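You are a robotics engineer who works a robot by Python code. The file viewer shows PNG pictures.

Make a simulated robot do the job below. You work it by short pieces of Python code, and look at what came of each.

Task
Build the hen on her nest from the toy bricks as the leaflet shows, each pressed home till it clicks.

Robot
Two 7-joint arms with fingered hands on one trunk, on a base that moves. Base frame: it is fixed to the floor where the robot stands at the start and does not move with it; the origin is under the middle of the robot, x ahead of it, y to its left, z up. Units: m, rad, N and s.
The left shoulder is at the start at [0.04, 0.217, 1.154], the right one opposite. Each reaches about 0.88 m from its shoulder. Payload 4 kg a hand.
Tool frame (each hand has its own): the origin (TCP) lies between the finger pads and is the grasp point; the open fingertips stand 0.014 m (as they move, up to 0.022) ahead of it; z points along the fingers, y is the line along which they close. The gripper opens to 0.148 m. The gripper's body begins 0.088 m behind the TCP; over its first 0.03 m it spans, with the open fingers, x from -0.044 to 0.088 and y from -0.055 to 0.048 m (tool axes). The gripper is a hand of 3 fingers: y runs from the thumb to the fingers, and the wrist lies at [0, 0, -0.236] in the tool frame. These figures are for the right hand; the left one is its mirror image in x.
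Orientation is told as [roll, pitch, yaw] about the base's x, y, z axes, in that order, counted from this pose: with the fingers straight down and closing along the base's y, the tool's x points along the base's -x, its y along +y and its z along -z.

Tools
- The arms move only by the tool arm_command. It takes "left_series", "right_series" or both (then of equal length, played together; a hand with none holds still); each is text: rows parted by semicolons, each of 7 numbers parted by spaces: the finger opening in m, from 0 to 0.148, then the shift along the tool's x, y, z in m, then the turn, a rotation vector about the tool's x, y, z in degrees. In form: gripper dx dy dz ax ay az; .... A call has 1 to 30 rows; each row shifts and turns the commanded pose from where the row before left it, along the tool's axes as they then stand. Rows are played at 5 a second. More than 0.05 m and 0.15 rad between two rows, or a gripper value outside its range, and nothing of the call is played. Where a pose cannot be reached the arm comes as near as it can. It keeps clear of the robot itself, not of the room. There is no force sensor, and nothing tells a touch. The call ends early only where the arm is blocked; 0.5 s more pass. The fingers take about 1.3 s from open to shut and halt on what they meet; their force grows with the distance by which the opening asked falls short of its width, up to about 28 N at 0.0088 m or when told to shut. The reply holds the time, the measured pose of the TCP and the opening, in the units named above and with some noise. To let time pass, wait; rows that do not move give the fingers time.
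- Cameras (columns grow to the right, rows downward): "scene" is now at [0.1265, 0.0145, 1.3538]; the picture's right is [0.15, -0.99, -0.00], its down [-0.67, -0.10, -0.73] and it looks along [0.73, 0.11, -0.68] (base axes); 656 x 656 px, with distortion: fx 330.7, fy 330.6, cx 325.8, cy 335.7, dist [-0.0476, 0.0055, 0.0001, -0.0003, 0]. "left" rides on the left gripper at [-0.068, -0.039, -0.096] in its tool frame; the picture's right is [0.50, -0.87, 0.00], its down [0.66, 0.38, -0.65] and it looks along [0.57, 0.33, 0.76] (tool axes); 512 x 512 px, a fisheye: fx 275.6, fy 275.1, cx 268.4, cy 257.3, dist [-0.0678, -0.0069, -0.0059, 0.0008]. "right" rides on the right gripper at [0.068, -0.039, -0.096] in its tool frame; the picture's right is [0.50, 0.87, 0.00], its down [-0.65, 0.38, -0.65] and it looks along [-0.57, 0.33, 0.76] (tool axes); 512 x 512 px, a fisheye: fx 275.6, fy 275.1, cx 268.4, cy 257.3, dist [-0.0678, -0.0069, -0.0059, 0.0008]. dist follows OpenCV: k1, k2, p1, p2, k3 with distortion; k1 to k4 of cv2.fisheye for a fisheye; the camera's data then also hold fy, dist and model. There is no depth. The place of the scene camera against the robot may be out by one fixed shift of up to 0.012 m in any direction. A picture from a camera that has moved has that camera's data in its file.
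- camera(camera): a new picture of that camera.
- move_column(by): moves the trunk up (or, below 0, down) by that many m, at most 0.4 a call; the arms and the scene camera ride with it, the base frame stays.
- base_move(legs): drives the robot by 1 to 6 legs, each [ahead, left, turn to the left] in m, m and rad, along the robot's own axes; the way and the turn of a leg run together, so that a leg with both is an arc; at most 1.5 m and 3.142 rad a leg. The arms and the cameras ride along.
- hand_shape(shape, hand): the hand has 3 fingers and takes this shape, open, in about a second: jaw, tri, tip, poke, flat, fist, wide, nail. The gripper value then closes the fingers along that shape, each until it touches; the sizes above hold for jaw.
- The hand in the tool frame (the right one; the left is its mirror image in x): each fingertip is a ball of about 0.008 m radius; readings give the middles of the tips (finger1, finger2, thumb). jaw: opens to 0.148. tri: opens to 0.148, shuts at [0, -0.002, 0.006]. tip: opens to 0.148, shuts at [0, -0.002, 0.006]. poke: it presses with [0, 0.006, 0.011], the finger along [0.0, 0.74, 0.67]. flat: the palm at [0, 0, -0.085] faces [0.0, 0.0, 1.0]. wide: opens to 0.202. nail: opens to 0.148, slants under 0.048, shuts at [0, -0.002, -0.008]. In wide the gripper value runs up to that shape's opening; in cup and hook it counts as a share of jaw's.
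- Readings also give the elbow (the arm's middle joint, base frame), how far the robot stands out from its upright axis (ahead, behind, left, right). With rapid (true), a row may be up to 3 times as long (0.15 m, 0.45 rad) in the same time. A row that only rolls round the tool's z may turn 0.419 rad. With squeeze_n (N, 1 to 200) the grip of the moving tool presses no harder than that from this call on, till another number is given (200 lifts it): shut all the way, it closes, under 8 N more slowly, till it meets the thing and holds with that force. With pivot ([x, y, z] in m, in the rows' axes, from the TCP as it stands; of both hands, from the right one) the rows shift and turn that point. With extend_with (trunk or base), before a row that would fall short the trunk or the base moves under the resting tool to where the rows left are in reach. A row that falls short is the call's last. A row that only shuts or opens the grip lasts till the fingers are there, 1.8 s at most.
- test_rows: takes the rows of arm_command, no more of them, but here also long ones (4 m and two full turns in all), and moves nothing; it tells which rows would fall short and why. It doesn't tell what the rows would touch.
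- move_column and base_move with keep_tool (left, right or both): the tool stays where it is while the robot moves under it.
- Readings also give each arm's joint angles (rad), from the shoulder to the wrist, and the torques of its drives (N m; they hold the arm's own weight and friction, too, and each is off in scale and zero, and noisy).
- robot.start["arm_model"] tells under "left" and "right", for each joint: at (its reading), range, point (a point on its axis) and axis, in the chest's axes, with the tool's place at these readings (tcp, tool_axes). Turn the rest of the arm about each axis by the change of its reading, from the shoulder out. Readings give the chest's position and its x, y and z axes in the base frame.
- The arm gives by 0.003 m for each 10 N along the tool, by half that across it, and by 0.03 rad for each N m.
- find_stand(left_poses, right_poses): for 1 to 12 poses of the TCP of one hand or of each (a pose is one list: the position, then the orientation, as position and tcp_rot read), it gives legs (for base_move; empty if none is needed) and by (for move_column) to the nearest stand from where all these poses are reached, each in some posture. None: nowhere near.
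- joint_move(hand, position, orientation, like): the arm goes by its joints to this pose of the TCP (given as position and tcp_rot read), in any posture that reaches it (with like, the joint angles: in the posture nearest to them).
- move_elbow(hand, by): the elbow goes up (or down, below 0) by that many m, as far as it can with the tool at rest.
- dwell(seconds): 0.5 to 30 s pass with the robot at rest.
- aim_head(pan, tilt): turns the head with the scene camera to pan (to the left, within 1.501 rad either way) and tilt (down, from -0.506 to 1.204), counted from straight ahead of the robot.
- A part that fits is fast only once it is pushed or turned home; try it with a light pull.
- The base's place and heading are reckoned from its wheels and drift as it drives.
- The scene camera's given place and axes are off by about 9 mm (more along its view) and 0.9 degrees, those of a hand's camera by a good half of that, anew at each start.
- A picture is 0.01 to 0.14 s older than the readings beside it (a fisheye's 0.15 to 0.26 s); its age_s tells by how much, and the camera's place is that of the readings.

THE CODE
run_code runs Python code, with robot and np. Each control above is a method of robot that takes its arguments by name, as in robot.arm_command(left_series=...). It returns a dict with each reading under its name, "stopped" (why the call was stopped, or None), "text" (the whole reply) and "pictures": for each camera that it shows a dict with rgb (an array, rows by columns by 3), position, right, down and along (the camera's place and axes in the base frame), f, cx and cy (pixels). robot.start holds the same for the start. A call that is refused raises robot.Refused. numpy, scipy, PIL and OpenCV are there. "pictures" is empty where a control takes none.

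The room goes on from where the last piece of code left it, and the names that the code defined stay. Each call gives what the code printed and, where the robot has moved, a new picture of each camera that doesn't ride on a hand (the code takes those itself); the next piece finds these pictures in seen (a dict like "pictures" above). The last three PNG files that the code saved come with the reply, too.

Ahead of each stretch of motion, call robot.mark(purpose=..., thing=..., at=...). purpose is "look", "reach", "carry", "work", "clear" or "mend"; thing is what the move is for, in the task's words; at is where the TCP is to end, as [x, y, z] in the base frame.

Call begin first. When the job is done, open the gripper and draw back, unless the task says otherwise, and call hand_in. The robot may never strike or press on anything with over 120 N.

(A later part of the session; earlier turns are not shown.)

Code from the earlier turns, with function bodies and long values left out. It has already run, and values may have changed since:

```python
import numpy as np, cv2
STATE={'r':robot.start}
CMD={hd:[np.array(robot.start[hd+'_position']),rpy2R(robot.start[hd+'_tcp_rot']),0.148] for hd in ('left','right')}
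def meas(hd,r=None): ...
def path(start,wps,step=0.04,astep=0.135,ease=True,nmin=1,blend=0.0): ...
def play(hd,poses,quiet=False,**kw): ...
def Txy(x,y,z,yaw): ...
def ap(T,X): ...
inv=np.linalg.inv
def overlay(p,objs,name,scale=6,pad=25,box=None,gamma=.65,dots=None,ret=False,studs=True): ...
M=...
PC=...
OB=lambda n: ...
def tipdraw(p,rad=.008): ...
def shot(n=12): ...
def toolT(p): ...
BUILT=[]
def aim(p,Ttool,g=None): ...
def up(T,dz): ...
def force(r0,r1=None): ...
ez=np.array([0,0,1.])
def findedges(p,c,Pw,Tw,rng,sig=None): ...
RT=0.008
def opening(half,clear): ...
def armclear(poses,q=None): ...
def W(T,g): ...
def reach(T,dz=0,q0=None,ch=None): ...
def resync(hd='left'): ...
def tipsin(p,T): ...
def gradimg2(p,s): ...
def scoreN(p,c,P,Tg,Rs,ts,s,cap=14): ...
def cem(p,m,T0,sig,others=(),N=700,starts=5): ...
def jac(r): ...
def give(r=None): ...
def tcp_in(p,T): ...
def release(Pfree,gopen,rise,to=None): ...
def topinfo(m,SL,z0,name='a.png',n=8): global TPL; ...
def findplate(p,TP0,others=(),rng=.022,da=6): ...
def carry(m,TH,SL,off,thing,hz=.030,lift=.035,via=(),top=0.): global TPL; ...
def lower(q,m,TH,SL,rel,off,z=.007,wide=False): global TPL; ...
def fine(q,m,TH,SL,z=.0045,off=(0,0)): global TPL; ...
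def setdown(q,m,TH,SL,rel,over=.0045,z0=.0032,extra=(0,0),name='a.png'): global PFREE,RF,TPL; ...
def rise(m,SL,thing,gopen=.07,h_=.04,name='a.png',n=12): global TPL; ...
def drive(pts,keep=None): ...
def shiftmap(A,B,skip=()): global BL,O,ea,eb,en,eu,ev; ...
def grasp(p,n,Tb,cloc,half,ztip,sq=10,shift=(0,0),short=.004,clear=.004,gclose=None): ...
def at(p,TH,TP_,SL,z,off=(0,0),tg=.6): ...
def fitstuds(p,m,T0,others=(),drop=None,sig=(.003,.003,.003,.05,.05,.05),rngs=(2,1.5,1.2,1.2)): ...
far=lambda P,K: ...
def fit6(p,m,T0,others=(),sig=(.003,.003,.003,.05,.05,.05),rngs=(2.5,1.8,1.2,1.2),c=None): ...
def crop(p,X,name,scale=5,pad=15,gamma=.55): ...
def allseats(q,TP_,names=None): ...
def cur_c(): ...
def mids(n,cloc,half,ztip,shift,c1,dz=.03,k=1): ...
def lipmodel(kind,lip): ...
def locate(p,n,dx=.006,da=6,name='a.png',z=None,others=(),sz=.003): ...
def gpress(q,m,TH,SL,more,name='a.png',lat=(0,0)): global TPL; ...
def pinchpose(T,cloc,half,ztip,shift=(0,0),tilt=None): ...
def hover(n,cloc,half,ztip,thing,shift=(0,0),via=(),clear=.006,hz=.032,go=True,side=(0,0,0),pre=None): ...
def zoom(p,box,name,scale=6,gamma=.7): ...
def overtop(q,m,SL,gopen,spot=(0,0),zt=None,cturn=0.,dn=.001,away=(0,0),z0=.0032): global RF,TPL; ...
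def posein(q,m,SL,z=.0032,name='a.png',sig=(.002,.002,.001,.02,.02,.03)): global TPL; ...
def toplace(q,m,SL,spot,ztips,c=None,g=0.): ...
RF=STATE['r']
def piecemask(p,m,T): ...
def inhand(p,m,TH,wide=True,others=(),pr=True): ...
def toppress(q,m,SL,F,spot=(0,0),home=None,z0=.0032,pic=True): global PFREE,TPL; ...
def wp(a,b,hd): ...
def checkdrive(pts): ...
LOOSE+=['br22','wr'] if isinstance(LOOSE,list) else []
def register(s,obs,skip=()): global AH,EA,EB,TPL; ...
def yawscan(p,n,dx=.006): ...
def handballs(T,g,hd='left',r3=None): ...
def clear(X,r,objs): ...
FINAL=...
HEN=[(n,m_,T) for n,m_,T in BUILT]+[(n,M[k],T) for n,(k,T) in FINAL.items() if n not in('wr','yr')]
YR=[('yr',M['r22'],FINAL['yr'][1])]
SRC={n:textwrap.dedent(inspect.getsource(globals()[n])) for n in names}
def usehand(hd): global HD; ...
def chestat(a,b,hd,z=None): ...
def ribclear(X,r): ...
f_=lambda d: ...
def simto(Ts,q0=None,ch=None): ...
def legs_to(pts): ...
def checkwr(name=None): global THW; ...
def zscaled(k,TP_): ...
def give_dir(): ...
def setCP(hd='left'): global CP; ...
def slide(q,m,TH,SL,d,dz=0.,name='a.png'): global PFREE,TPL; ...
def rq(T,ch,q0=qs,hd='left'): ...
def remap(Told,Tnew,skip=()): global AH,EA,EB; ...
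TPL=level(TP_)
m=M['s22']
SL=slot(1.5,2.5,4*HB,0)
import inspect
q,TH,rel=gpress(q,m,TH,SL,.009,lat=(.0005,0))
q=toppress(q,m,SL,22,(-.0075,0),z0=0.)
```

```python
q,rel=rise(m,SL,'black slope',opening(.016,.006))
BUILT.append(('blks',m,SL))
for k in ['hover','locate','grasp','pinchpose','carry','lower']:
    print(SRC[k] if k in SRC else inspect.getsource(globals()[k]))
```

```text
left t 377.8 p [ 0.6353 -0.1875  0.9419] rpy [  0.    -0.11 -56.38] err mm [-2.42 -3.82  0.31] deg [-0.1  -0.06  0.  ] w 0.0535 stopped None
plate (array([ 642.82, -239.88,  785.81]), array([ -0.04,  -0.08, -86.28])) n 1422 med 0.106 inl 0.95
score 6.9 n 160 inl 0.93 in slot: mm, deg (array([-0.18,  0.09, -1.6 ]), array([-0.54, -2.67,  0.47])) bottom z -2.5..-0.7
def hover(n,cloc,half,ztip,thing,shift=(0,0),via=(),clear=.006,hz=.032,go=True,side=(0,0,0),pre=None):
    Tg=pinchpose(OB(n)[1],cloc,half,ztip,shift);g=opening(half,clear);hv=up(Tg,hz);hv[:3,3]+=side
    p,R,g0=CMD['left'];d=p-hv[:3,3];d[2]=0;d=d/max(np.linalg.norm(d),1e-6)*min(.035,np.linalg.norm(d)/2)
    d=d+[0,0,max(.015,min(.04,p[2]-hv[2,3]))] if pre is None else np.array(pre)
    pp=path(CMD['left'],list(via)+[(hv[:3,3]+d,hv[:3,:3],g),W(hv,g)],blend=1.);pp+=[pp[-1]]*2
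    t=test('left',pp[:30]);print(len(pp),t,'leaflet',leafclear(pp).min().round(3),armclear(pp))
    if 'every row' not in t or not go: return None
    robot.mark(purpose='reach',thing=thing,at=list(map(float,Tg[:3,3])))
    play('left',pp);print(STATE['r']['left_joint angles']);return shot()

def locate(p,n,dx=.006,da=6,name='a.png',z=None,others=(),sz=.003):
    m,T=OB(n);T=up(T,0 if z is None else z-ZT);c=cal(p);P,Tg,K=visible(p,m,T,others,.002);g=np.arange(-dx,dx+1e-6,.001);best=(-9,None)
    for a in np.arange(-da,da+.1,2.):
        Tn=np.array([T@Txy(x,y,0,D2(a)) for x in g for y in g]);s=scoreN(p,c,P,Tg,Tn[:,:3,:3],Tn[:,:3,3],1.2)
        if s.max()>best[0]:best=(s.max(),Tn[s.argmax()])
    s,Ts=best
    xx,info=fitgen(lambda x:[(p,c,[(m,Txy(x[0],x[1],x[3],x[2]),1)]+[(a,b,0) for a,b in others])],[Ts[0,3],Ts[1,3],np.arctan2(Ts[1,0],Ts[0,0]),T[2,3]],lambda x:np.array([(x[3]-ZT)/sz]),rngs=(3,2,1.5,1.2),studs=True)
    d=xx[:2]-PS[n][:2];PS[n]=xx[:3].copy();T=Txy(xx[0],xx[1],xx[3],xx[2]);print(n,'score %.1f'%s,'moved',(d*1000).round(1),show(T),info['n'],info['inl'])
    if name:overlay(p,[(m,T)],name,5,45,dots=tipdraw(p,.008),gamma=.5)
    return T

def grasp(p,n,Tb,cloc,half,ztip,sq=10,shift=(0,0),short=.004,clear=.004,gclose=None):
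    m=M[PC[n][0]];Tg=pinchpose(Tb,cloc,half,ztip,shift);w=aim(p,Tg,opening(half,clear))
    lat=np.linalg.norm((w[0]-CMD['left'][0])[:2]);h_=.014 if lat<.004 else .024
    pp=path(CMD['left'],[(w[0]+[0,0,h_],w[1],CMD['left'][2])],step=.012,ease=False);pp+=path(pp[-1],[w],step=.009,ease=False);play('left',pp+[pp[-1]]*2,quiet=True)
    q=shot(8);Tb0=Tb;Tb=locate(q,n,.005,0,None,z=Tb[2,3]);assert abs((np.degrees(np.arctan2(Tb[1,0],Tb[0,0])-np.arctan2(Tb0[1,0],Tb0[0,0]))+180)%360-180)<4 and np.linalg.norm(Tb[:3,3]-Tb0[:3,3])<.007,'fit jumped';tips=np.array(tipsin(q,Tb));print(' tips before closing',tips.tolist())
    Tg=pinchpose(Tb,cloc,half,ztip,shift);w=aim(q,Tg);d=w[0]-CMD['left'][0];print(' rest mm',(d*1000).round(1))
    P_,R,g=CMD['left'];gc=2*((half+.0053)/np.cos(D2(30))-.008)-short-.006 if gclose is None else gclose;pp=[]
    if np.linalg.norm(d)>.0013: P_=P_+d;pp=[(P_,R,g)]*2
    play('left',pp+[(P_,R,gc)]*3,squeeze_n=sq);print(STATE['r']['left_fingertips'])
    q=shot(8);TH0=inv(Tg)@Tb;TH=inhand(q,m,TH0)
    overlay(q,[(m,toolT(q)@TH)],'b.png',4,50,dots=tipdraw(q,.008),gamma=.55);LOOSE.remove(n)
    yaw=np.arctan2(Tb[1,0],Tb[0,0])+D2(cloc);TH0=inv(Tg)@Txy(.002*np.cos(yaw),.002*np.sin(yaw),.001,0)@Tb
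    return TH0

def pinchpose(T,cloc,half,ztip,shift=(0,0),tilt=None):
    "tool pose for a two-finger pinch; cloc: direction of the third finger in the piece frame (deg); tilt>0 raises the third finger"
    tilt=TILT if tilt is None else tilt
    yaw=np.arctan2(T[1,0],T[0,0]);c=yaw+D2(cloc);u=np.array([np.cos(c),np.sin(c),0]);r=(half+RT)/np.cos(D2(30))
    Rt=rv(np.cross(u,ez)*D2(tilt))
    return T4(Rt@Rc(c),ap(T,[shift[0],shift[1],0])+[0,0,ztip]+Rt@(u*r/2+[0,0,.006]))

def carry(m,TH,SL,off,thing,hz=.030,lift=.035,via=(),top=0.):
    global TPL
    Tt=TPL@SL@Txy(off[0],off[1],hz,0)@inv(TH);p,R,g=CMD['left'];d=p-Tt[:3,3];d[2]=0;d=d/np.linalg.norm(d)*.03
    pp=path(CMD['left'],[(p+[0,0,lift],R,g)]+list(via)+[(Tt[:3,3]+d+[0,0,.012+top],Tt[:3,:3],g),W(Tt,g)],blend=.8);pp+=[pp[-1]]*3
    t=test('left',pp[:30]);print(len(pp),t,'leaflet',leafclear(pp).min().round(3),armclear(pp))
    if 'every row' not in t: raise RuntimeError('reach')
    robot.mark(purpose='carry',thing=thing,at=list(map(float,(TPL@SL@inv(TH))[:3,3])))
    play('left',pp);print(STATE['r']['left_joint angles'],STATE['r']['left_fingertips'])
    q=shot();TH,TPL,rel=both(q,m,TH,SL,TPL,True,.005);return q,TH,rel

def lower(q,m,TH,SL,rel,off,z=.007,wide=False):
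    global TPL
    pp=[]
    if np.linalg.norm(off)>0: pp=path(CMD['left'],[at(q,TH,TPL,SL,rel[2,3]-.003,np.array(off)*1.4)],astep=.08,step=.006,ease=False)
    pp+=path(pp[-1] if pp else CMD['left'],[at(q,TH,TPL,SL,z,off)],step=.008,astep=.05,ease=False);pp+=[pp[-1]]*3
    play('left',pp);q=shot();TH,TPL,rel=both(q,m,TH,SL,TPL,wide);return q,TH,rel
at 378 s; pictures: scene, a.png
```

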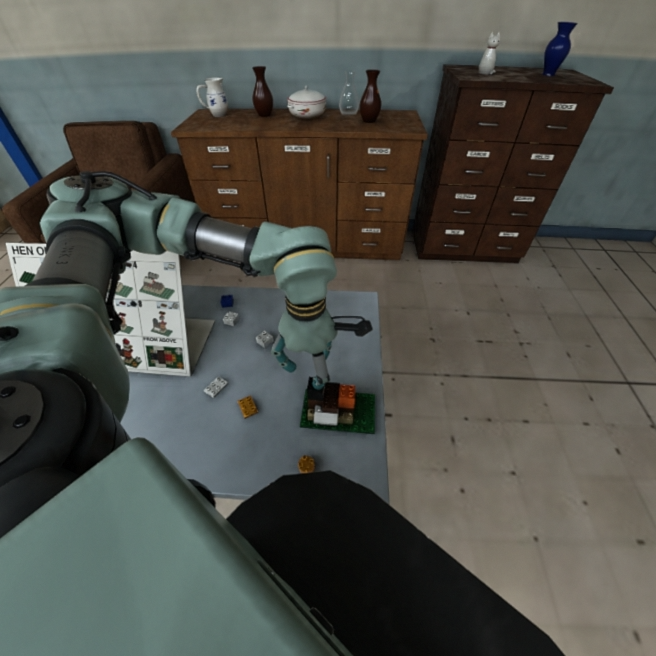

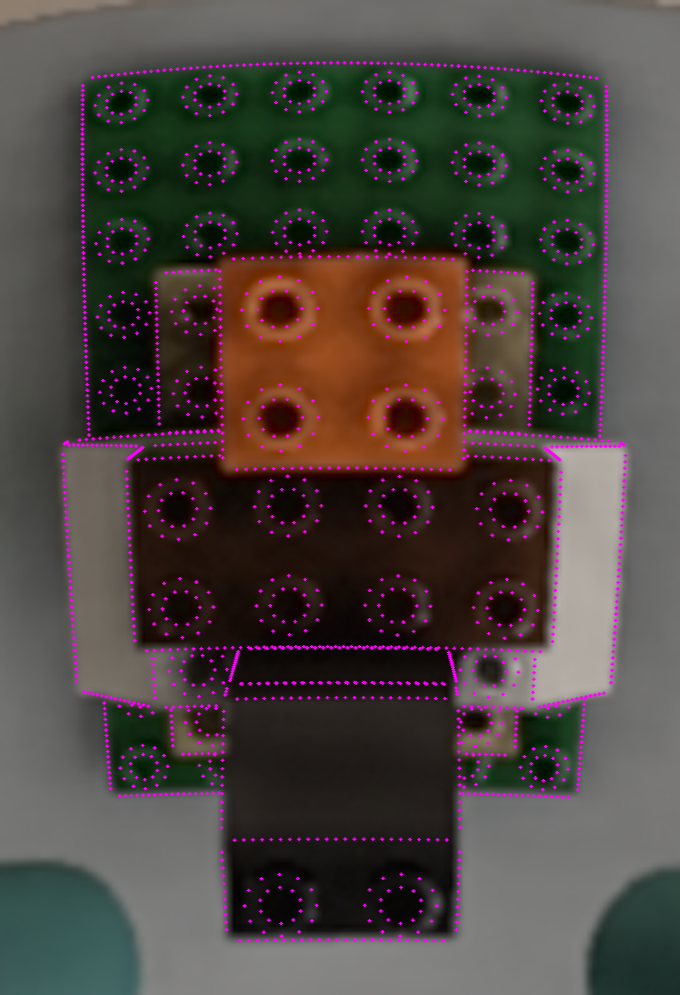

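```python
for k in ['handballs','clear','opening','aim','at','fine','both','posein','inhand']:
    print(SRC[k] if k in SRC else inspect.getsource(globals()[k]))
print(HEN[:2],len(HEN),YR)
print(PC['redp'],PC['yelp'],M[PC['redp'][0]].keys(),FINAL.keys(),RT)
```

```text
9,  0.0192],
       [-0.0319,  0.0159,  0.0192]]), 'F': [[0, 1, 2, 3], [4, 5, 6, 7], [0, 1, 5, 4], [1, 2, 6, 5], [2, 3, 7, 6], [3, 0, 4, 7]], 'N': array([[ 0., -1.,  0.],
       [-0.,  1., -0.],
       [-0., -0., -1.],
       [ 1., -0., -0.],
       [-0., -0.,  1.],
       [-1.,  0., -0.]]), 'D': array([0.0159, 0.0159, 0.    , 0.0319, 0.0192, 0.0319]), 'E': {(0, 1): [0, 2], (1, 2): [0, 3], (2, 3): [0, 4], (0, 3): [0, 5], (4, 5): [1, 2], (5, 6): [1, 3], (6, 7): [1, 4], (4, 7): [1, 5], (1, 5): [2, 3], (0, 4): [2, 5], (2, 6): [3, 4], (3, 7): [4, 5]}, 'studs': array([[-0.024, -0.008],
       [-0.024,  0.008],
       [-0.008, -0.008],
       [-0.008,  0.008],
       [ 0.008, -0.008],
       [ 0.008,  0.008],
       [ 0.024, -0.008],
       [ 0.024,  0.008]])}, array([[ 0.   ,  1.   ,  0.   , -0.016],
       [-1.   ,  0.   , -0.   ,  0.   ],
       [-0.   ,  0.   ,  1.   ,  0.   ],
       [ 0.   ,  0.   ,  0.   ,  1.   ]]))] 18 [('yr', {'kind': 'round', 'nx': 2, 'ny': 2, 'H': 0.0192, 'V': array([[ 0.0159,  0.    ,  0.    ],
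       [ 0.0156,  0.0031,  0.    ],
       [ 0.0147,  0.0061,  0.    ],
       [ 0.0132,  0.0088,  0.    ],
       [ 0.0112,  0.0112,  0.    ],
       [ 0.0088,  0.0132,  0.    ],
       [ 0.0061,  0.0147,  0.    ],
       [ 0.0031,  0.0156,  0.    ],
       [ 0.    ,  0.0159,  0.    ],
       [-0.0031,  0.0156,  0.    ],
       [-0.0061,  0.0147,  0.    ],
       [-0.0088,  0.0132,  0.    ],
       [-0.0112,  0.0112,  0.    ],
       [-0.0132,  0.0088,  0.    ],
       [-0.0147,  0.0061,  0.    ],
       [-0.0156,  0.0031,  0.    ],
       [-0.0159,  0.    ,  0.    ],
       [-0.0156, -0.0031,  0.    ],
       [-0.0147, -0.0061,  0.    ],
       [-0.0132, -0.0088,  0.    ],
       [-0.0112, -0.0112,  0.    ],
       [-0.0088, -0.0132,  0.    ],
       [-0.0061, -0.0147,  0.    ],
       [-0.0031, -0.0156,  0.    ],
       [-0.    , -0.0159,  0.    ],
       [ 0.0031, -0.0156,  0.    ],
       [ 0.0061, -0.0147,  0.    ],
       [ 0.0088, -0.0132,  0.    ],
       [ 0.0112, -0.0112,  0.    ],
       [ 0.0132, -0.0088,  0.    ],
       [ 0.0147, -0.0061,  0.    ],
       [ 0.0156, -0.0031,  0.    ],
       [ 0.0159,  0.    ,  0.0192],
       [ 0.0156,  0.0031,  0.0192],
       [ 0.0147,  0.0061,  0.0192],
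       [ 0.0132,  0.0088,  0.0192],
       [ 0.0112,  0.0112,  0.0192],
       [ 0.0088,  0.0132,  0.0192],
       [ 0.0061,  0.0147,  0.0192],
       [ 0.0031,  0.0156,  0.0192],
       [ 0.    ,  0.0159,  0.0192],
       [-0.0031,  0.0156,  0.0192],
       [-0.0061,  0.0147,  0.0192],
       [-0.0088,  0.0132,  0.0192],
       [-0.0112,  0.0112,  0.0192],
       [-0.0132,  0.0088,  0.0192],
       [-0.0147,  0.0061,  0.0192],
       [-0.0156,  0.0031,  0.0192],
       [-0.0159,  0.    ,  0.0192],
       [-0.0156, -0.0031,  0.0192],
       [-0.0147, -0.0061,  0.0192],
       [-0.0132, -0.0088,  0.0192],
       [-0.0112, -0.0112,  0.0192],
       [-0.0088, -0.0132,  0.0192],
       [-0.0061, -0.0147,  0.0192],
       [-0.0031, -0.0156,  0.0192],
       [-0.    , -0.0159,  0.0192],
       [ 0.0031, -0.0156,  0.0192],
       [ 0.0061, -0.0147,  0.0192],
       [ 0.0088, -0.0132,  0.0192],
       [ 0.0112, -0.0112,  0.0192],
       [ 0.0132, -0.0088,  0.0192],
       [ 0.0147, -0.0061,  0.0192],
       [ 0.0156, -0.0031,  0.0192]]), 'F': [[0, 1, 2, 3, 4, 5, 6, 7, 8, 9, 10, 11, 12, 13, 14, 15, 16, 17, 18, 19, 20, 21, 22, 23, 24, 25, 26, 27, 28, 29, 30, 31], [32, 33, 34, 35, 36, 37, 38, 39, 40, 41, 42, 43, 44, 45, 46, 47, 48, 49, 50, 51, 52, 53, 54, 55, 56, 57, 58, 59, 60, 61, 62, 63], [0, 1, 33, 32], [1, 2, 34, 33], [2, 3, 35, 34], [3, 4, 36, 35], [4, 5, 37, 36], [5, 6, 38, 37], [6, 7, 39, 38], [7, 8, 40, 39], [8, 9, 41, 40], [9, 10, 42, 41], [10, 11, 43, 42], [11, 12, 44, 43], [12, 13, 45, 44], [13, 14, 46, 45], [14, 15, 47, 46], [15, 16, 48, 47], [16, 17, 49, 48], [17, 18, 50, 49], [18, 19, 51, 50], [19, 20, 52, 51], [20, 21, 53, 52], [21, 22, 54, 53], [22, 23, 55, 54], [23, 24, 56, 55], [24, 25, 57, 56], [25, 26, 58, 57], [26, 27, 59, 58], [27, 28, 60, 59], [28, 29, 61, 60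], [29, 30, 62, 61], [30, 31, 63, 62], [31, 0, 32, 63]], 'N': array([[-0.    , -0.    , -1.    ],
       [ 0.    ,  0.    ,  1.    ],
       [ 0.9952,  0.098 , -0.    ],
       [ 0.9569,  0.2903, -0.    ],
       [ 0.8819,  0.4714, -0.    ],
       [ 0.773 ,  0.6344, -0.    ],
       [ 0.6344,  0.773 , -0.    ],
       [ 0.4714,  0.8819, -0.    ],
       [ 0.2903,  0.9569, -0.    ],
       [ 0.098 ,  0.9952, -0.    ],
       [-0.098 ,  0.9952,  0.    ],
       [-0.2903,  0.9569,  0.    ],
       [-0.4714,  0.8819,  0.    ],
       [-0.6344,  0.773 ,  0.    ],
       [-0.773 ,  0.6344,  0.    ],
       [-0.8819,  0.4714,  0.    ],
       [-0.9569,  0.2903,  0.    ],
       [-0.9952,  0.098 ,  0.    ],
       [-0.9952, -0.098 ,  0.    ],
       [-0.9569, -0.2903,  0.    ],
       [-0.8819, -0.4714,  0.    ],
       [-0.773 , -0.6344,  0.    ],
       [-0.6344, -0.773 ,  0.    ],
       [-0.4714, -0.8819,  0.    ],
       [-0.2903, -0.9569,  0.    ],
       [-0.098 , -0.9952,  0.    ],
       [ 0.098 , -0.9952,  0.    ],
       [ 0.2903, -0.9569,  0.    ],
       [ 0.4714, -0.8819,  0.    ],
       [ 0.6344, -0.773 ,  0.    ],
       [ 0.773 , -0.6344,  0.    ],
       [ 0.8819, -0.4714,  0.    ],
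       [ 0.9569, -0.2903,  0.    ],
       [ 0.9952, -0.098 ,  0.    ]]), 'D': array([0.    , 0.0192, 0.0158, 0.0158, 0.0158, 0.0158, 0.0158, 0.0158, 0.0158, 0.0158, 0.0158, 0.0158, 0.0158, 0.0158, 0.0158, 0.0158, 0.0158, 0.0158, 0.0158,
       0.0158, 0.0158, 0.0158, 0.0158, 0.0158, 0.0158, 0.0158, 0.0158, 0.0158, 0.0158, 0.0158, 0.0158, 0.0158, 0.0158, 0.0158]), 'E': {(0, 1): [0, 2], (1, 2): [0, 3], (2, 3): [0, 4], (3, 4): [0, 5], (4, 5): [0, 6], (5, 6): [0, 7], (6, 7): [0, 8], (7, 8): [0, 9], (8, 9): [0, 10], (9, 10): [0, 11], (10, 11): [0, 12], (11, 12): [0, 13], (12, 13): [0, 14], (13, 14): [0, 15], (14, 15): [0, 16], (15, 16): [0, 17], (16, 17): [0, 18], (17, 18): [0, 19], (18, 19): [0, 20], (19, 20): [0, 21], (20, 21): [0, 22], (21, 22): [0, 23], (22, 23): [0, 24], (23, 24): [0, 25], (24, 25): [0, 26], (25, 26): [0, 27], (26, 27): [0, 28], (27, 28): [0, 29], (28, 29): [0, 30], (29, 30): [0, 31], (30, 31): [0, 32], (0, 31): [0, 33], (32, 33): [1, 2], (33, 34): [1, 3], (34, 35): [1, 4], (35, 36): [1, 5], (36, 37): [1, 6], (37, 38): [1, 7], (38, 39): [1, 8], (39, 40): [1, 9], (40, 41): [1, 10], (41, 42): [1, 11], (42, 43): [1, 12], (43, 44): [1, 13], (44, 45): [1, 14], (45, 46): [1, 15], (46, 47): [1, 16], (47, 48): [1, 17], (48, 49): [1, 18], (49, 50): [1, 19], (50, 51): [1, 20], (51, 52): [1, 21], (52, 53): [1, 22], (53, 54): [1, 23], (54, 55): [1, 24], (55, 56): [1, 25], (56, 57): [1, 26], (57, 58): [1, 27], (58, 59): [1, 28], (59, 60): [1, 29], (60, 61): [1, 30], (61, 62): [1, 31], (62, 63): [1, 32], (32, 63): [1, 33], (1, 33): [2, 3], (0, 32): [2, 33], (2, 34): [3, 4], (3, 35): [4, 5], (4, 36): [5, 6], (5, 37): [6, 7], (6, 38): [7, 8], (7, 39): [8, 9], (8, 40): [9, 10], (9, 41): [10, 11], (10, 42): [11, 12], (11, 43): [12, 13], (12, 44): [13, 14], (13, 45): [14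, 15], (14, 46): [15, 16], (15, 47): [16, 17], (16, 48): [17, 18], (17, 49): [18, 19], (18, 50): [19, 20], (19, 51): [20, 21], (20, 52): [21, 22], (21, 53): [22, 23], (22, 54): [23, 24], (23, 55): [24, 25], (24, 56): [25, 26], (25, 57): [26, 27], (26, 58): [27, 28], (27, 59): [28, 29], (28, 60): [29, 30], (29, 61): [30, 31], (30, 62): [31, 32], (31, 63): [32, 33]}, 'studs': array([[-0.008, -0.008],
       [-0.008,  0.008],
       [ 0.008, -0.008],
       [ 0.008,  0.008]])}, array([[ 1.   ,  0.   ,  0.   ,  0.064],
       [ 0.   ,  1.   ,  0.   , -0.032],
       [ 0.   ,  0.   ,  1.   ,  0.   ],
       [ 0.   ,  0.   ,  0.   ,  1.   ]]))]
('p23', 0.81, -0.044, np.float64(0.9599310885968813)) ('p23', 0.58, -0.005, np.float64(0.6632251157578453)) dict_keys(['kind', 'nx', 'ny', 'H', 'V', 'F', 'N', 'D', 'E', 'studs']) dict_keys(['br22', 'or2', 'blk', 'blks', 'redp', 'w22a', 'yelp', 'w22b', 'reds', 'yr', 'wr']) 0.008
at 378 s; pictures: none, as the robot has not moved
```

```python
mp=M['p23'];SLr=FINAL['redp'][1]@Txy(0,0,0,np.pi)
BW=[(n_,m_,TPL@S_) for n_,m_,S_ in BUILT]
for sh in (.008,.006,.004):
  for g in (.026,opening(.016,.001),opening(.016,.003)):
    T=pinchpose(TPL@SLr,0,.016,.0093,(sh,0));X,r=handballs(T,g)
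    print(sh,round(g,3),clear(X,r,[b for b in BW if b[0] in('blks','blk')]),clear(X,r,[b for b in BW if b[0] in('br24',)]))
T=pinchpose(OB('redp')[1],0,.016,.0093,(.008,0));X,r=handballs(T,opening(.016,.006))
print(clear(X,r,[(n,)+OB(n) for n in LOOSE if n!='redp']))
print(LOOSE)
p=hover('redp',0,.016,.0093,'red plate',(.008,0),go=False,hz=.035)
```

```text
0.008 0.026 (np.float64(-0.011), 'blks', 29) (np.float64(0.0149), 'br24', 35)
0.008 0.042 (np.float64(-0.0107), 'blks', 31) (np.float64(0.0149), 'br24', 35)
0.008 0.046 (np.float64(-0.0107), 'blks', 31) (np.float64(0.0149), 'br24', 35)
0.006 0.026 (np.float64(-0.0103), 'blks', 29) (np.float64(0.0149), 'br24', 35)
0.006 0.042 (np.float64(-0.0107), 'blks', 31) (np.float64(0.0149), 'br24', 35)
0.006 0.046 (np.float64(-0.0107), 'blks', 31) (np.float64(0.0149), 'br24', 35)
0.004 0.026 (np.float64(-0.0083), 'blks', 29) (np.float64(0.0149), 'br24', 35)
0.004 0.042 (np.float64(-0.0107), 'blks', 31) (np.float64(0.0149), 'br24', 35)
0.004 0.046 (np.float64(-0.0107), 'blks', 31) (np.float64(0.0149), 'br24', 35)
(np.float64(0.0147), 'w22a', 47)
['redp', 'yelp', 'w22a', 'w22b', 'reds', 'yr', 'blue', 'wp']
11 every row is in reach leaflet 0.144 (np.float64(0.121), array([ 1.46,  0.98, -2.11,  1.06, -1.61,  1.17, -2.98]), np.float64(0.0168))
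at 378 s; pictures: scene
```

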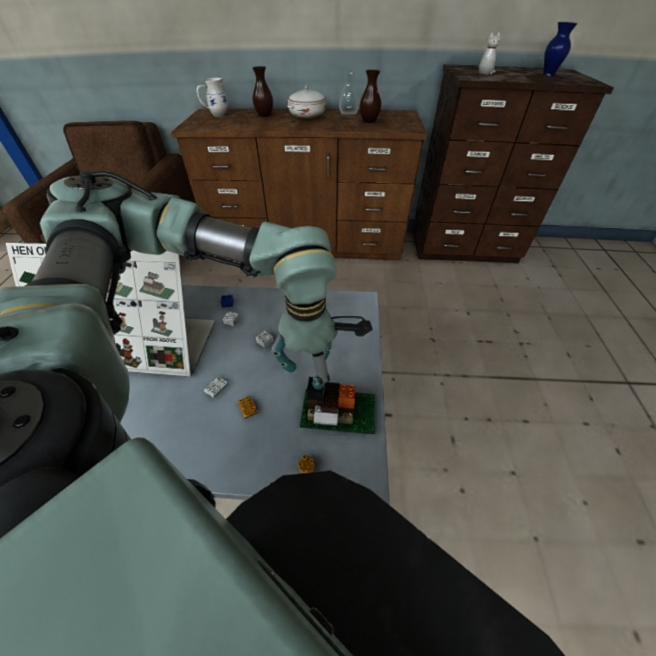

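```python
print(STATE['r']['left_joint angles'],cur_c() if 'cur_c' in globals() else None)
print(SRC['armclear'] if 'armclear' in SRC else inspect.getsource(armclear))
for tl in (0,12):
  TILT=tl
  for cl in (0,180):
    print(tl,cl,end=' ');p=hover('redp',cl,.016,.0093,'red plate',(.010*(1 if cl==0 else -1),0),go=False,hz=.035)
TILT=0
```

```text
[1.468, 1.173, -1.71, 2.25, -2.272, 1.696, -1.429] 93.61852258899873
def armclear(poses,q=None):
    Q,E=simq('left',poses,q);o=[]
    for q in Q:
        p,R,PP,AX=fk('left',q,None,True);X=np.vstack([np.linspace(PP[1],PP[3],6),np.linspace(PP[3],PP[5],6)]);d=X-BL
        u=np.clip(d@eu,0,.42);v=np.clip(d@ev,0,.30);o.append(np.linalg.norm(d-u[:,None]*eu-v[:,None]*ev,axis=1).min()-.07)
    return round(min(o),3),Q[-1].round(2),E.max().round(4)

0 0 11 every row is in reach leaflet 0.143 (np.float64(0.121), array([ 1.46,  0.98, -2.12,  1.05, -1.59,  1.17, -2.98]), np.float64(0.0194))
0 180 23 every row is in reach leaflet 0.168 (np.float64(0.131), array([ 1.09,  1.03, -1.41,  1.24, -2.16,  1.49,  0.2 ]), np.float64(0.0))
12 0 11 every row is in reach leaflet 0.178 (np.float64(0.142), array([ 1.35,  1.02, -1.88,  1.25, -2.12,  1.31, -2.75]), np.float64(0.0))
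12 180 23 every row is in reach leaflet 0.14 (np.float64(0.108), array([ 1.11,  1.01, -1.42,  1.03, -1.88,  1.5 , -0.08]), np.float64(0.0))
at 378 s; pictures: scene
```

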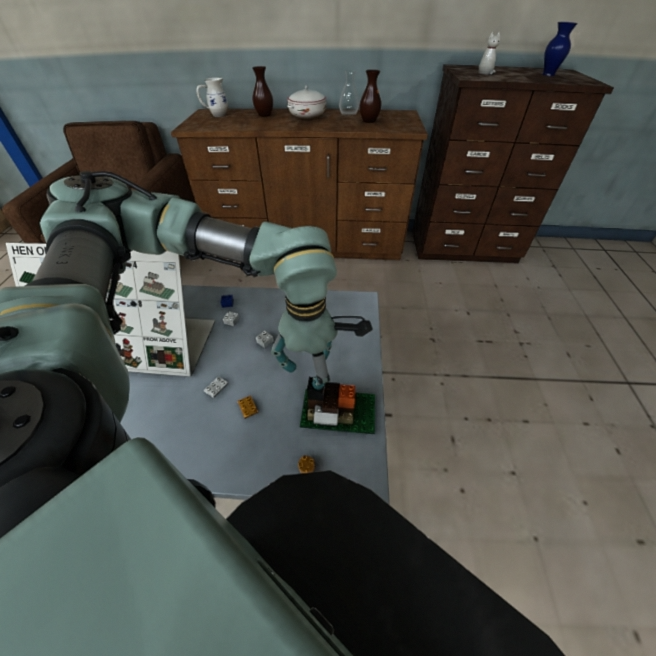

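```python
TILT=12
p=hover('redp',0,.016,.0093,'red plate',(.010,0),hz=.035)
Tb=locate(p,'redp',.012,10)
```

```text
11 every row is in reach leaflet 0.178 (np.float64(0.142), array([ 1.35,  1.02, -1.88,  1.25, -2.12,  1.31, -2.75]), np.float64(0.0))
left t 380.2 p [ 0.8649 -0.069   0.834 ] rpy [  6.19  10.49 -96.89] err mm [-0.99 -0.57  0.95] deg [ 0.1  -0.13  0.02] w 0.0536 stopped None
[1.356, 1.037, -1.862, 1.285, -2.147, 1.323, -2.731]
redp score 10.7 moved [-1.8 -1.8] (array([850.47, -87.98, 777.32]), array([ 0.  ,  0.  , 52.14])) 272 0.97
at 380 s; pictures: scene, a.png
```

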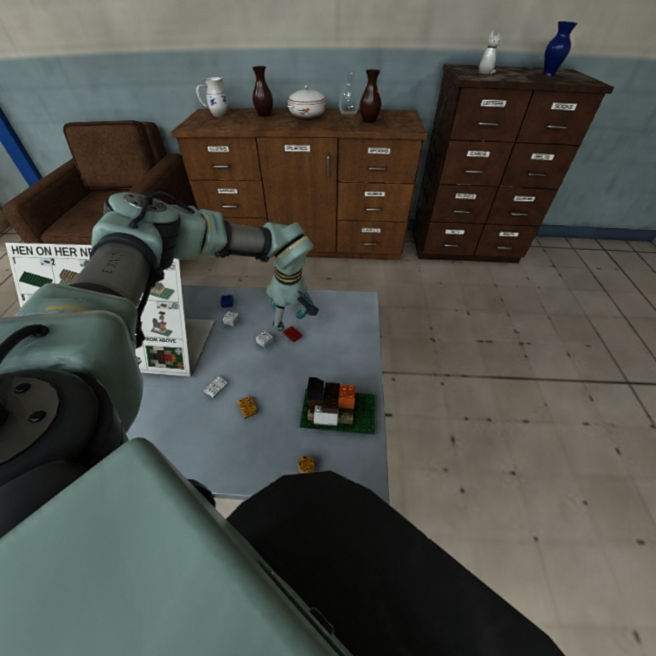

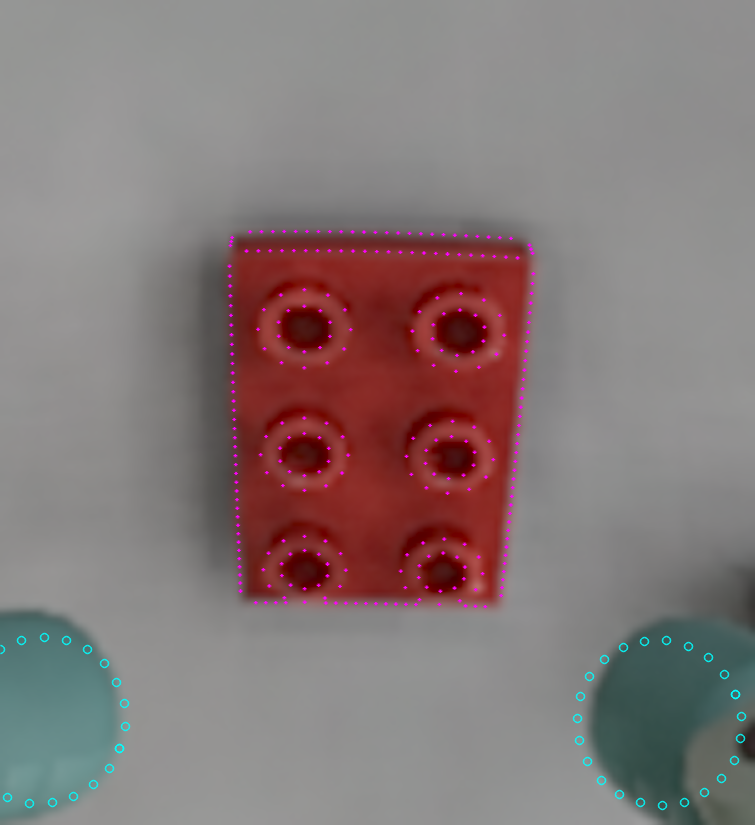

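```python
def plateapproach(p,n,Tb,cloc,shift,ztip=.0115,clear=.004):
    global RF
    Tg=pinchpose(Tb,cloc,.016,ztip,shift);w=aim(p,Tg,opening(.016,clear))
    lat=np.linalg.norm((w[0]-CMD['left'][0])[:2]);h_=.014 if lat<.004 else .02
    pp=path(CMD['left'],[(w[0]+[0,0,h_],w[1],CMD['left'][2])],step=.012,ease=False);pp+=path(pp[-1],[w],step=.008,ease=False);play('left',pp+[pp[-1]]*2)
    RF=STATE['r'];q=shot(10);Tb=locate(q,n,.004,0,'a.png',z=Tb[2,3]);print(tipsin(q,Tb),STATE['r']['left_fingertips'])
    return q,Tb
q,Tb=plateapproach(p,'redp',up(Tb,.002),0,(.010,0))
```

```text
left t 381.5 p [ 0.8642 -0.0702  0.7994] rpy [  6.07  10.37 -97.4 ] err mm [ 1.09 -1.76 -0.19] deg [ 0.02 -0.02  0.07] w 0.0474 stopped None
redp score 9.8 moved [-1.5  0. ] (array([848.99, -87.95, 777.25]), array([ 0.  ,  0.  , 52.26])) 260 0.89
[[8.3, -29.6, 12.8], [55.6, -1.2, 23.0], [8.0, 27.3, 13.1]] [[-0.0284, 0.0164, 0.0061], [0.0277, 0.0158, 0.0059], [-0.0003, -0.0331, 0.0056]]
at 381 s; pictures: scene, a.png
```

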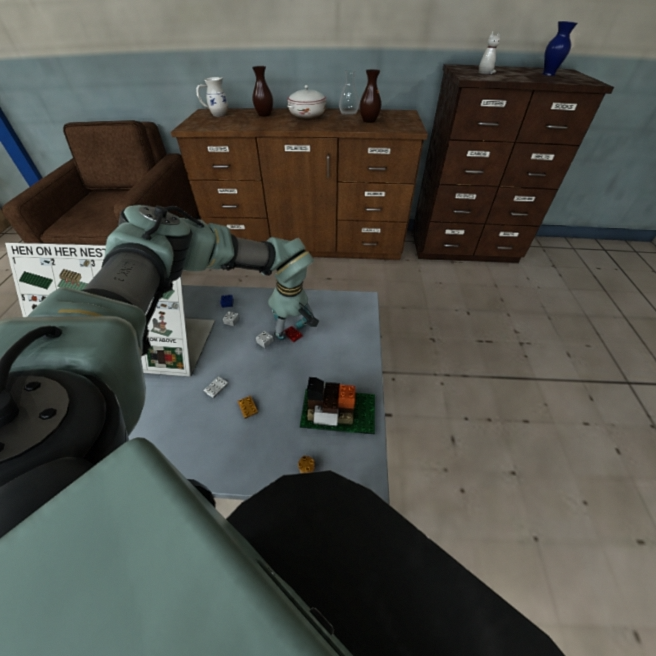

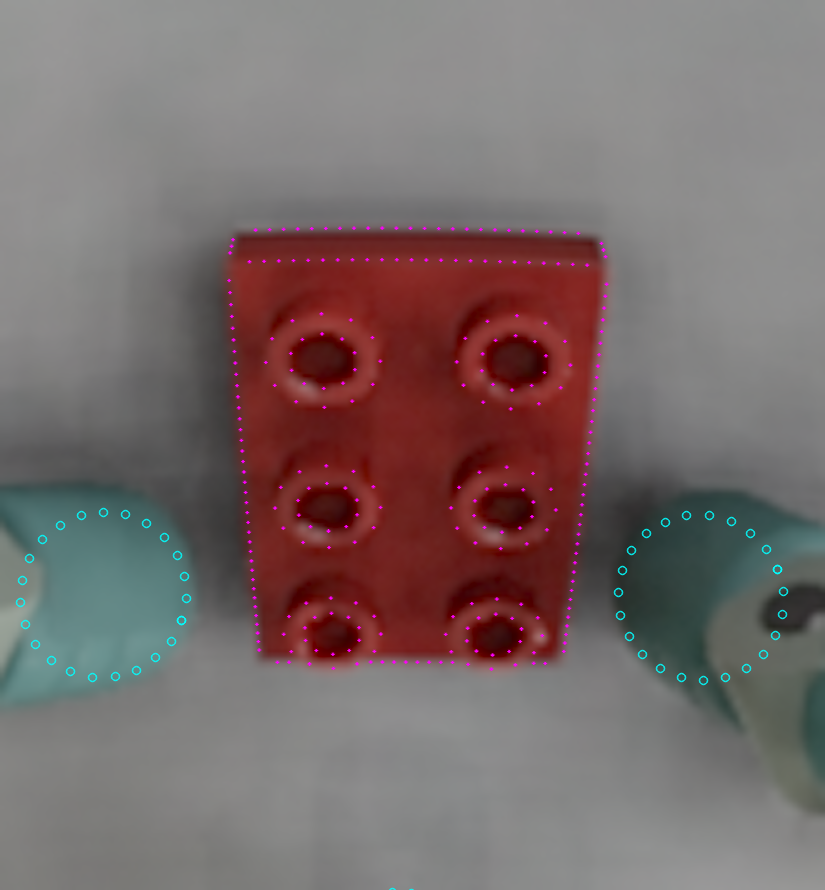

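```python
P_,R_,g_=CMD['left'];d=Tb[:3,:3]@np.array([-.0005,.0011,-.0045])
play('left',[(P_+d*.6,R_,g_)]+[(P_+d,R_,g_)]*3);print(force(RF).round(1),STATE['r']['left_fingertips'])
q=shot(8);Tb2=locate(q,'redp',.003,0,'a.png',z=Tb[2,3]);print(tipsin(q,Tb2))
```

```text
left t 382.3 p [ 0.8629 -0.0705  0.7987] rpy [  6.25  10.26 -97.35] err mm [ 0.96 -2.33  3.61] deg [-0.12 -0.17  0.09] w 0.0485 stopped None
[1.4 1.  8. ] [[-0.0275, 0.0174, 0.0065], [0.0277, 0.0158, 0.0059], [-0.0004, -0.0321, 0.0054]]
redp score 9.7 moved [0. 1.] (array([849.02, -86.96, 778.32]), array([ 0.  ,  0.  , 52.29])) 262 0.9
[[8.3, -29.7, 11.1], [54.3, -0.9, 21.5], [7.1, 26.7, 11.8]]
at 382 s; pictures: scene, a.png
```

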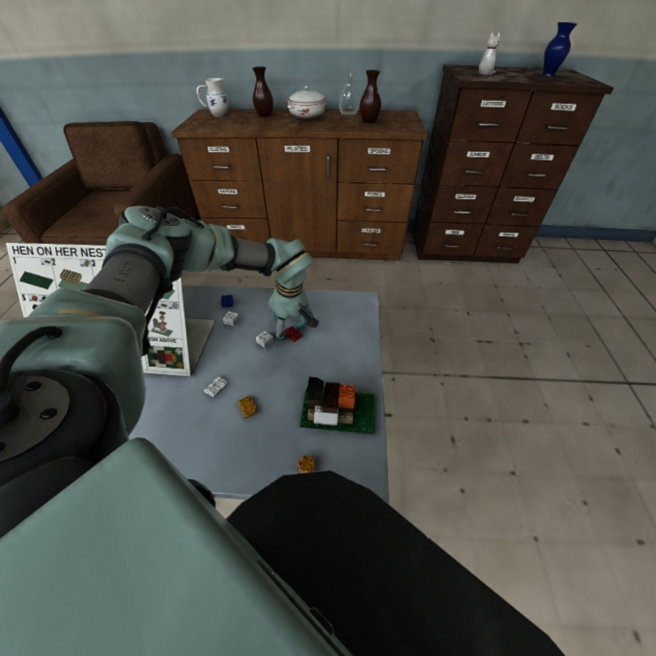

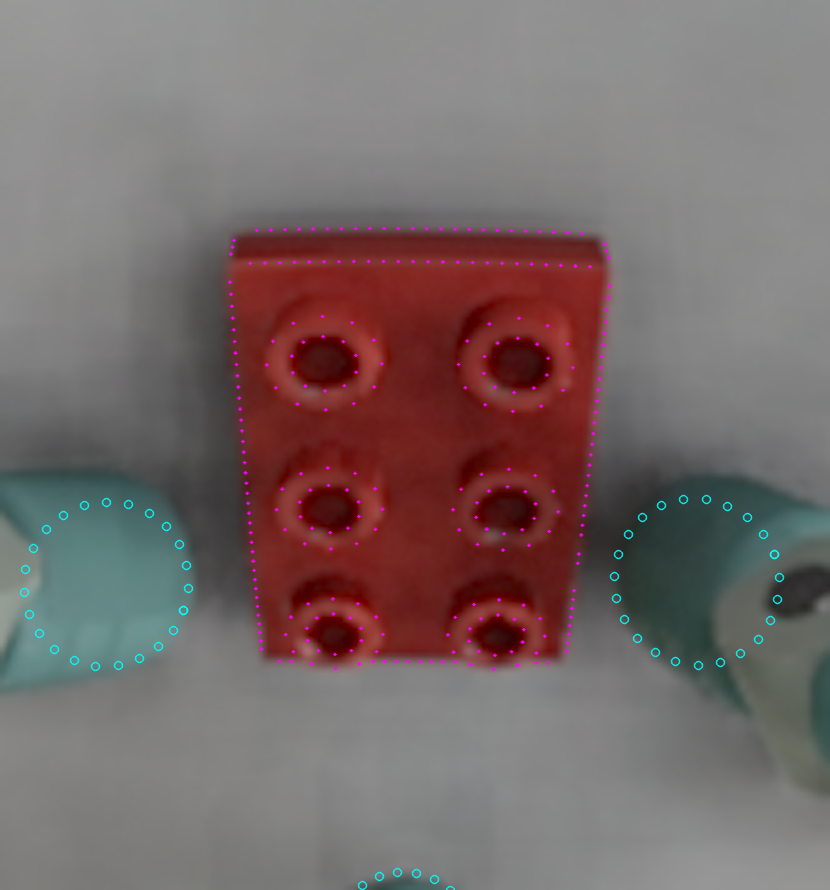

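```python
P_,R_,g_=CMD['left'];P_=P_+ez*.0022
play('left',[(P_,R_,g_)]+[(P_,R_,.026)]*3,squeeze_n=7);print(force(RF).round(1),STATE['r']['left_fingertips'])
m=M['p23'];q=shot(8);Tt=up(Tb2,.78-Tb2[2,3]);TH0=inv(toolT(q))@Tt;TH=inhand(q,m,TH0)
overlay(q,[(m,toolT(q)@TH)],'b.png',4,50,dots=tipdraw(q,.008),gamma=.55)
```

```text
left t 383.5 p [ 0.8601 -0.07    0.798 ] rpy [  6.13  10.37 -97.4 ] err mm [-1.84 -1.83  0.71] deg [ 0.01 -0.07  0.06] w 0.0342 stopped None
[ 0.1 -0.8  0.9] [[-0.0188, 0.0126, 0.004], [0.0147, 0.0089, 0.0022], [-0.0002, -0.0214, 0.005]]
score 9.7 n 227 med 0.195 inl 0.92 sd deg [0.54 0.28 0.23] 
 tips in piece [[10.7, -20.2, 13.1], [37.3, -0.7, 20.6], [10.7, 18.6, 12.3]] world (array([849.26, -86.79, 779.13]), array([-0.55, -0.33, 53.01]))
at 384 s; pictures: scene, b.png
```

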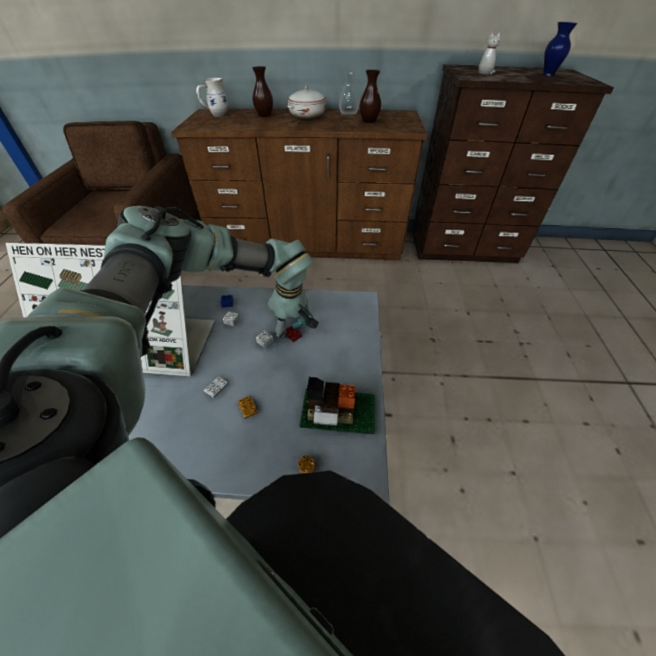

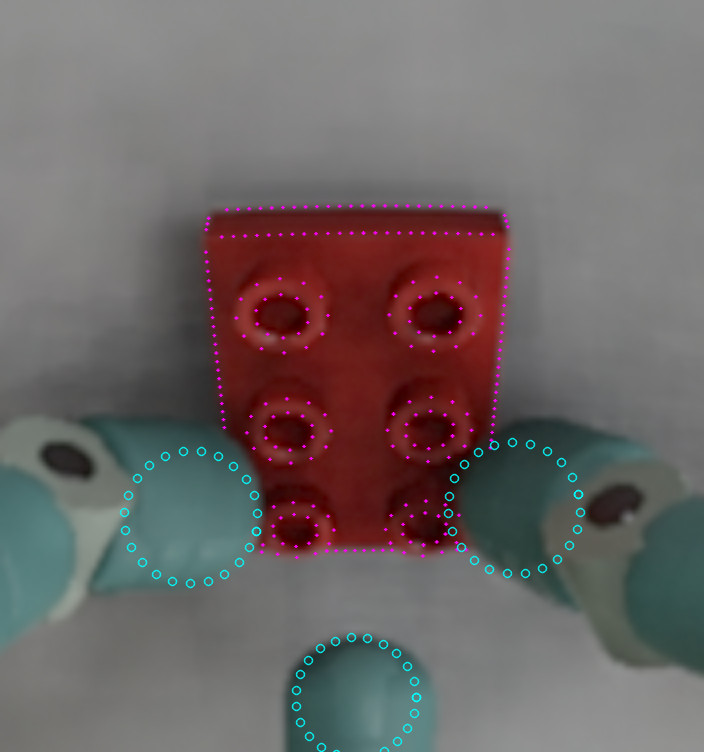

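```python
robot.mark(purpose='mend',thing='red plate',at=list(map(float,meas('left')[0])))
P_,R_,g_=CMD['left'];sh=Tb2[:3,:3]@np.array([0,.0005,0])
play('left',[(P_,R_,.046)]*2+[(P_+sh-ez*.0022,R_,.046)]*2+[(P_+sh-ez*.004,R_,.027)]*3,squeeze_n=8);print(force(RF).round(1),STATE['r']['left_fingertips'])
q=shot(8);TH0=inv(toolT(q))@Tt;TH=inhand(q,m,TH0)
overlay(q,[(m,toolT(q)@TH)],'b.png',4,50,dots=tipdraw(q,.008),gamma=.55)
```

```text
left t 386.3 p [ 0.8592 -0.0703  0.7969] rpy [  5.84  10.37 -97.4 ] err mm [-2.34 -2.44  3.61] deg [0.05 0.21 0.11] w 0.0323 stopped None
[-4.7  0.9 10.8] [[-0.0202, 0.0125, 0.0053], [0.0126, 0.0071, 0.0031], [-0.0002, -0.0214, 0.005]]
score 9.9 n 230 med 0.204 inl 0.91 sd deg [0.54 0.28 0.24] 
 tips in piece [[8.4, -20.3, 10.9], [33.6, 0.3, 18.2], [9.6, 19.1, 11.4]] world (array([849.86, -86.33, 778.74]), array([-0.01, -0.48, 53.27]))
at 386 s; pictures: scene, b.png
```

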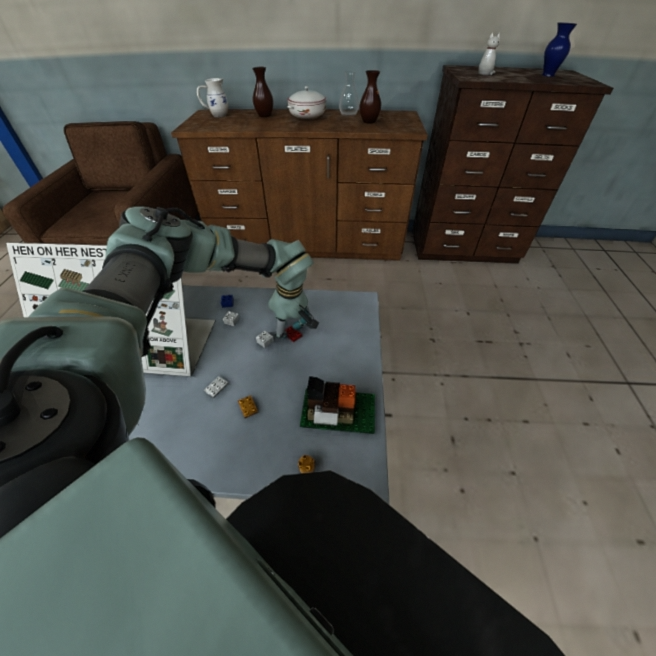

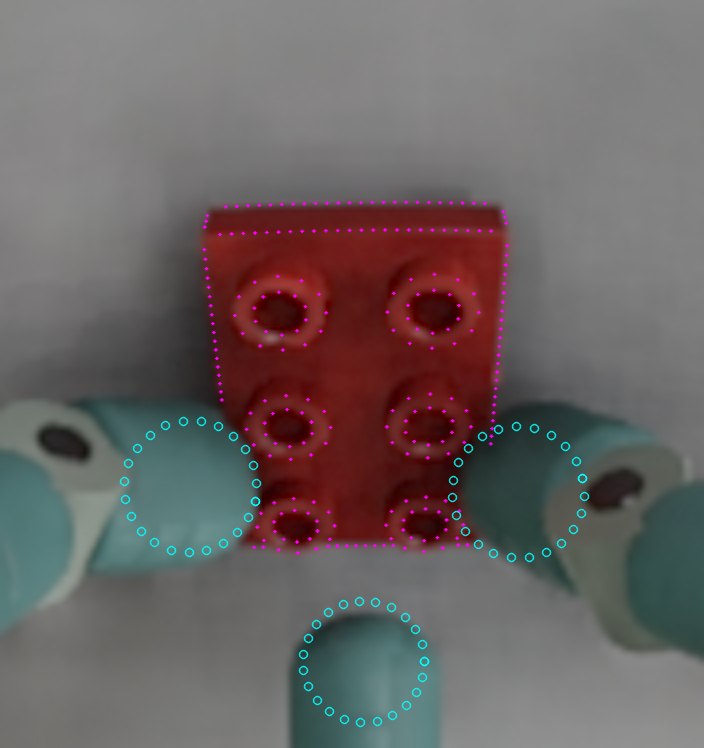

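```python
SL=FINAL['redp'][1]@Txy(0,0,0,np.pi)
robot.mark(purpose='carry',thing='red plate',at=list(map(float,(TPL@SL@inv(TH))[:3,3])))
P_,R_,g_=CMD['left']
play('left',[(P_+ez*z_,R_,g_) for z_ in (.004,.009,.016,.024,.03,.03)]);print(force(RF).round(1),STATE['r']['left_fingertips'])
q=shot(8);TH=inhand(q,m,TH)
overlay(q,[(m,toolT(q)@TH)],'b.png',4,50,dots=tipdraw(q,.008),gamma=.55)
```

```text
left t 387.8 p [ 0.8606 -0.0686  0.8225] rpy [  6.07  10.43 -97.29] err mm [-0.94 -0.74 -0.79] deg [ 0.08 -0.02  0.18] w 0.0287 stopped None
[ 1.3 -0.1 -2.5] [[-0.0187, 0.0104, 0.0054], [0.0149, 0.0083, 0.004], [0.0002, -0.0198, 0.0056]]
score 9.2 n 199 med 0.169 inl 0.9 sd deg [0.47 0.24 0.27] 
 tips in piece [[6.7, -19.2, 14.1], [31.6, -0.9, 27.5], [7.8, 16.4, 15.5]] world (array([849.26, -82.74, 801.24]), array([-1.63, 12.22, 51.94]))
at 388 s; pictures: scene, b.png
```

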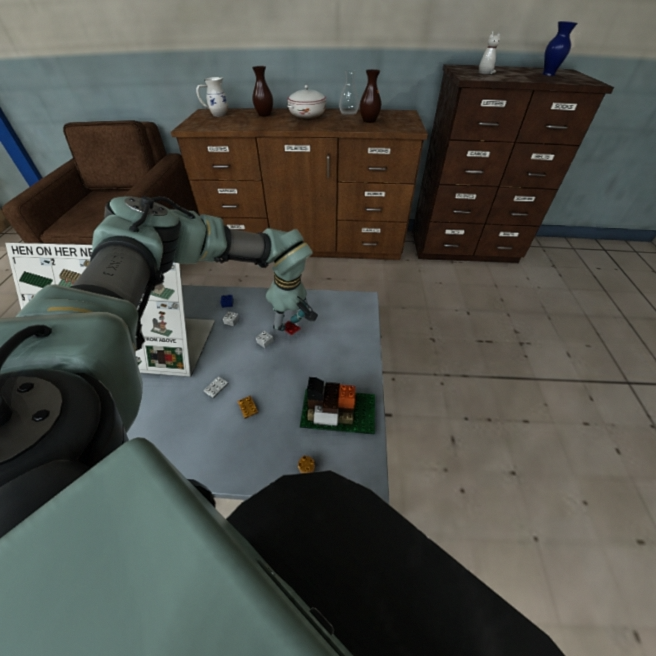

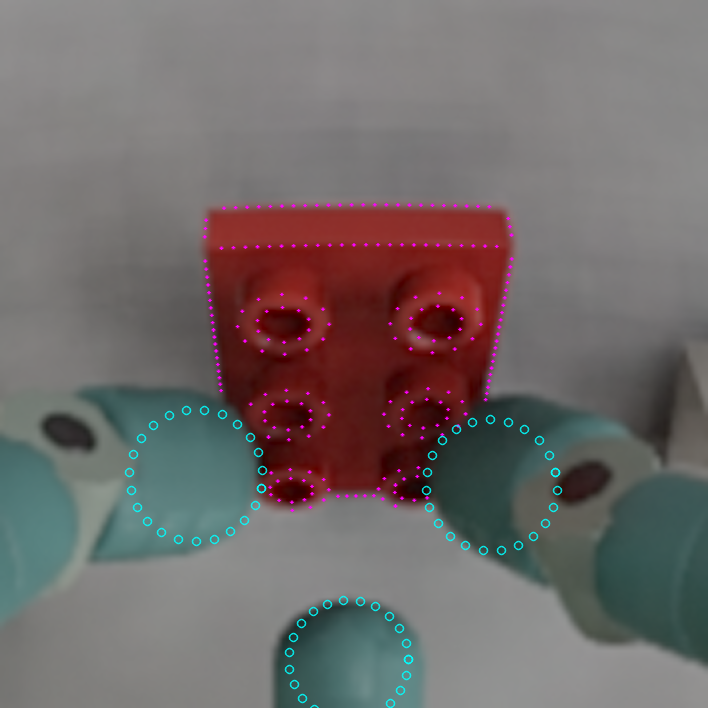

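```python
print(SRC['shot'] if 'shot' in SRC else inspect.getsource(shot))
for i in range(2):
    q=shot(8);TH=inhand(q,m,TH,False)
overlay(q,[(m,toolT(q)@TH)],'b.png',4,50,dots=tipdraw(q,.008),gamma=.55)
```

```text
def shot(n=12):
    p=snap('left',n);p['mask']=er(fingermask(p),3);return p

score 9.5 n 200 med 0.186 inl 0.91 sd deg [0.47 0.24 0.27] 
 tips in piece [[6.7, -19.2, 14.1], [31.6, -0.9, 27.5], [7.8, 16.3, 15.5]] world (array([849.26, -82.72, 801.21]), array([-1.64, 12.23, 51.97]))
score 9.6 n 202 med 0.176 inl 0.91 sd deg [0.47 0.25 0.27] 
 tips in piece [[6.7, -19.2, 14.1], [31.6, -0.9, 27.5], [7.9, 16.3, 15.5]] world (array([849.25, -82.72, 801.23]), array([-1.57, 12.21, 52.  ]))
at 388 s; pictures: b.png
```

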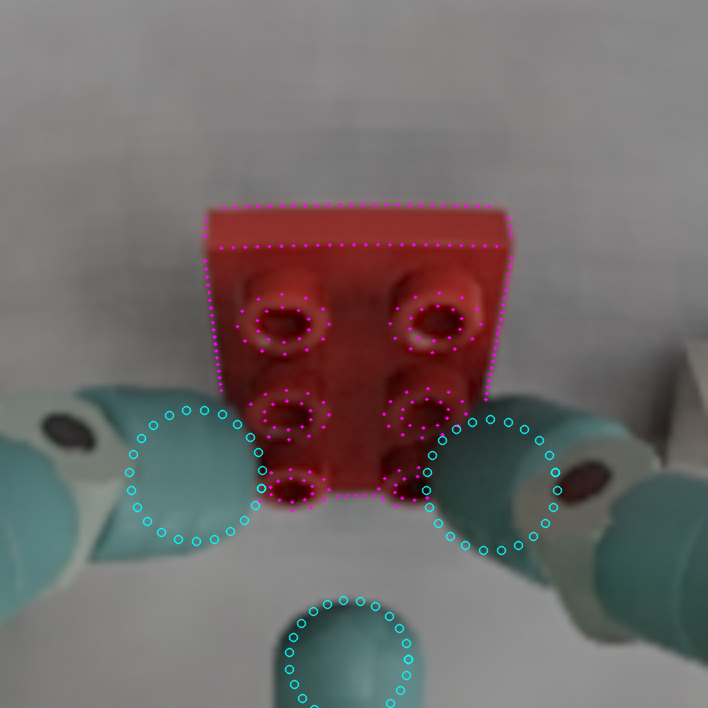

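```python
r=robot.dwell(seconds=2.0);STATE['r']=r;print(r['left_fingertips'])
q=shot(8);TH=inhand(q,m,TH)
overlay(q,[(m,toolT(q)@TH)],'b.png',4,50,dots=tipdraw(q,.008),gamma=.55)
```

```text
[[-0.0172, 0.0116, 0.0048], [0.0149, 0.0083, 0.004], [0.0002, -0.0198, 0.0056]]
score 9.9 n 205 med 0.169 inl 0.91 sd deg [0.45 0.25 0.27] 
 tips in piece [[7.9, -19.7, 15.1], [31.3, -1.3, 27.6], [7.6, 16.2, 15.6]] world (array([849.34, -82.87, 801.33]), array([-2.24, 12.68, 51.98]))
at 390 s; pictures: scene, b.png
```

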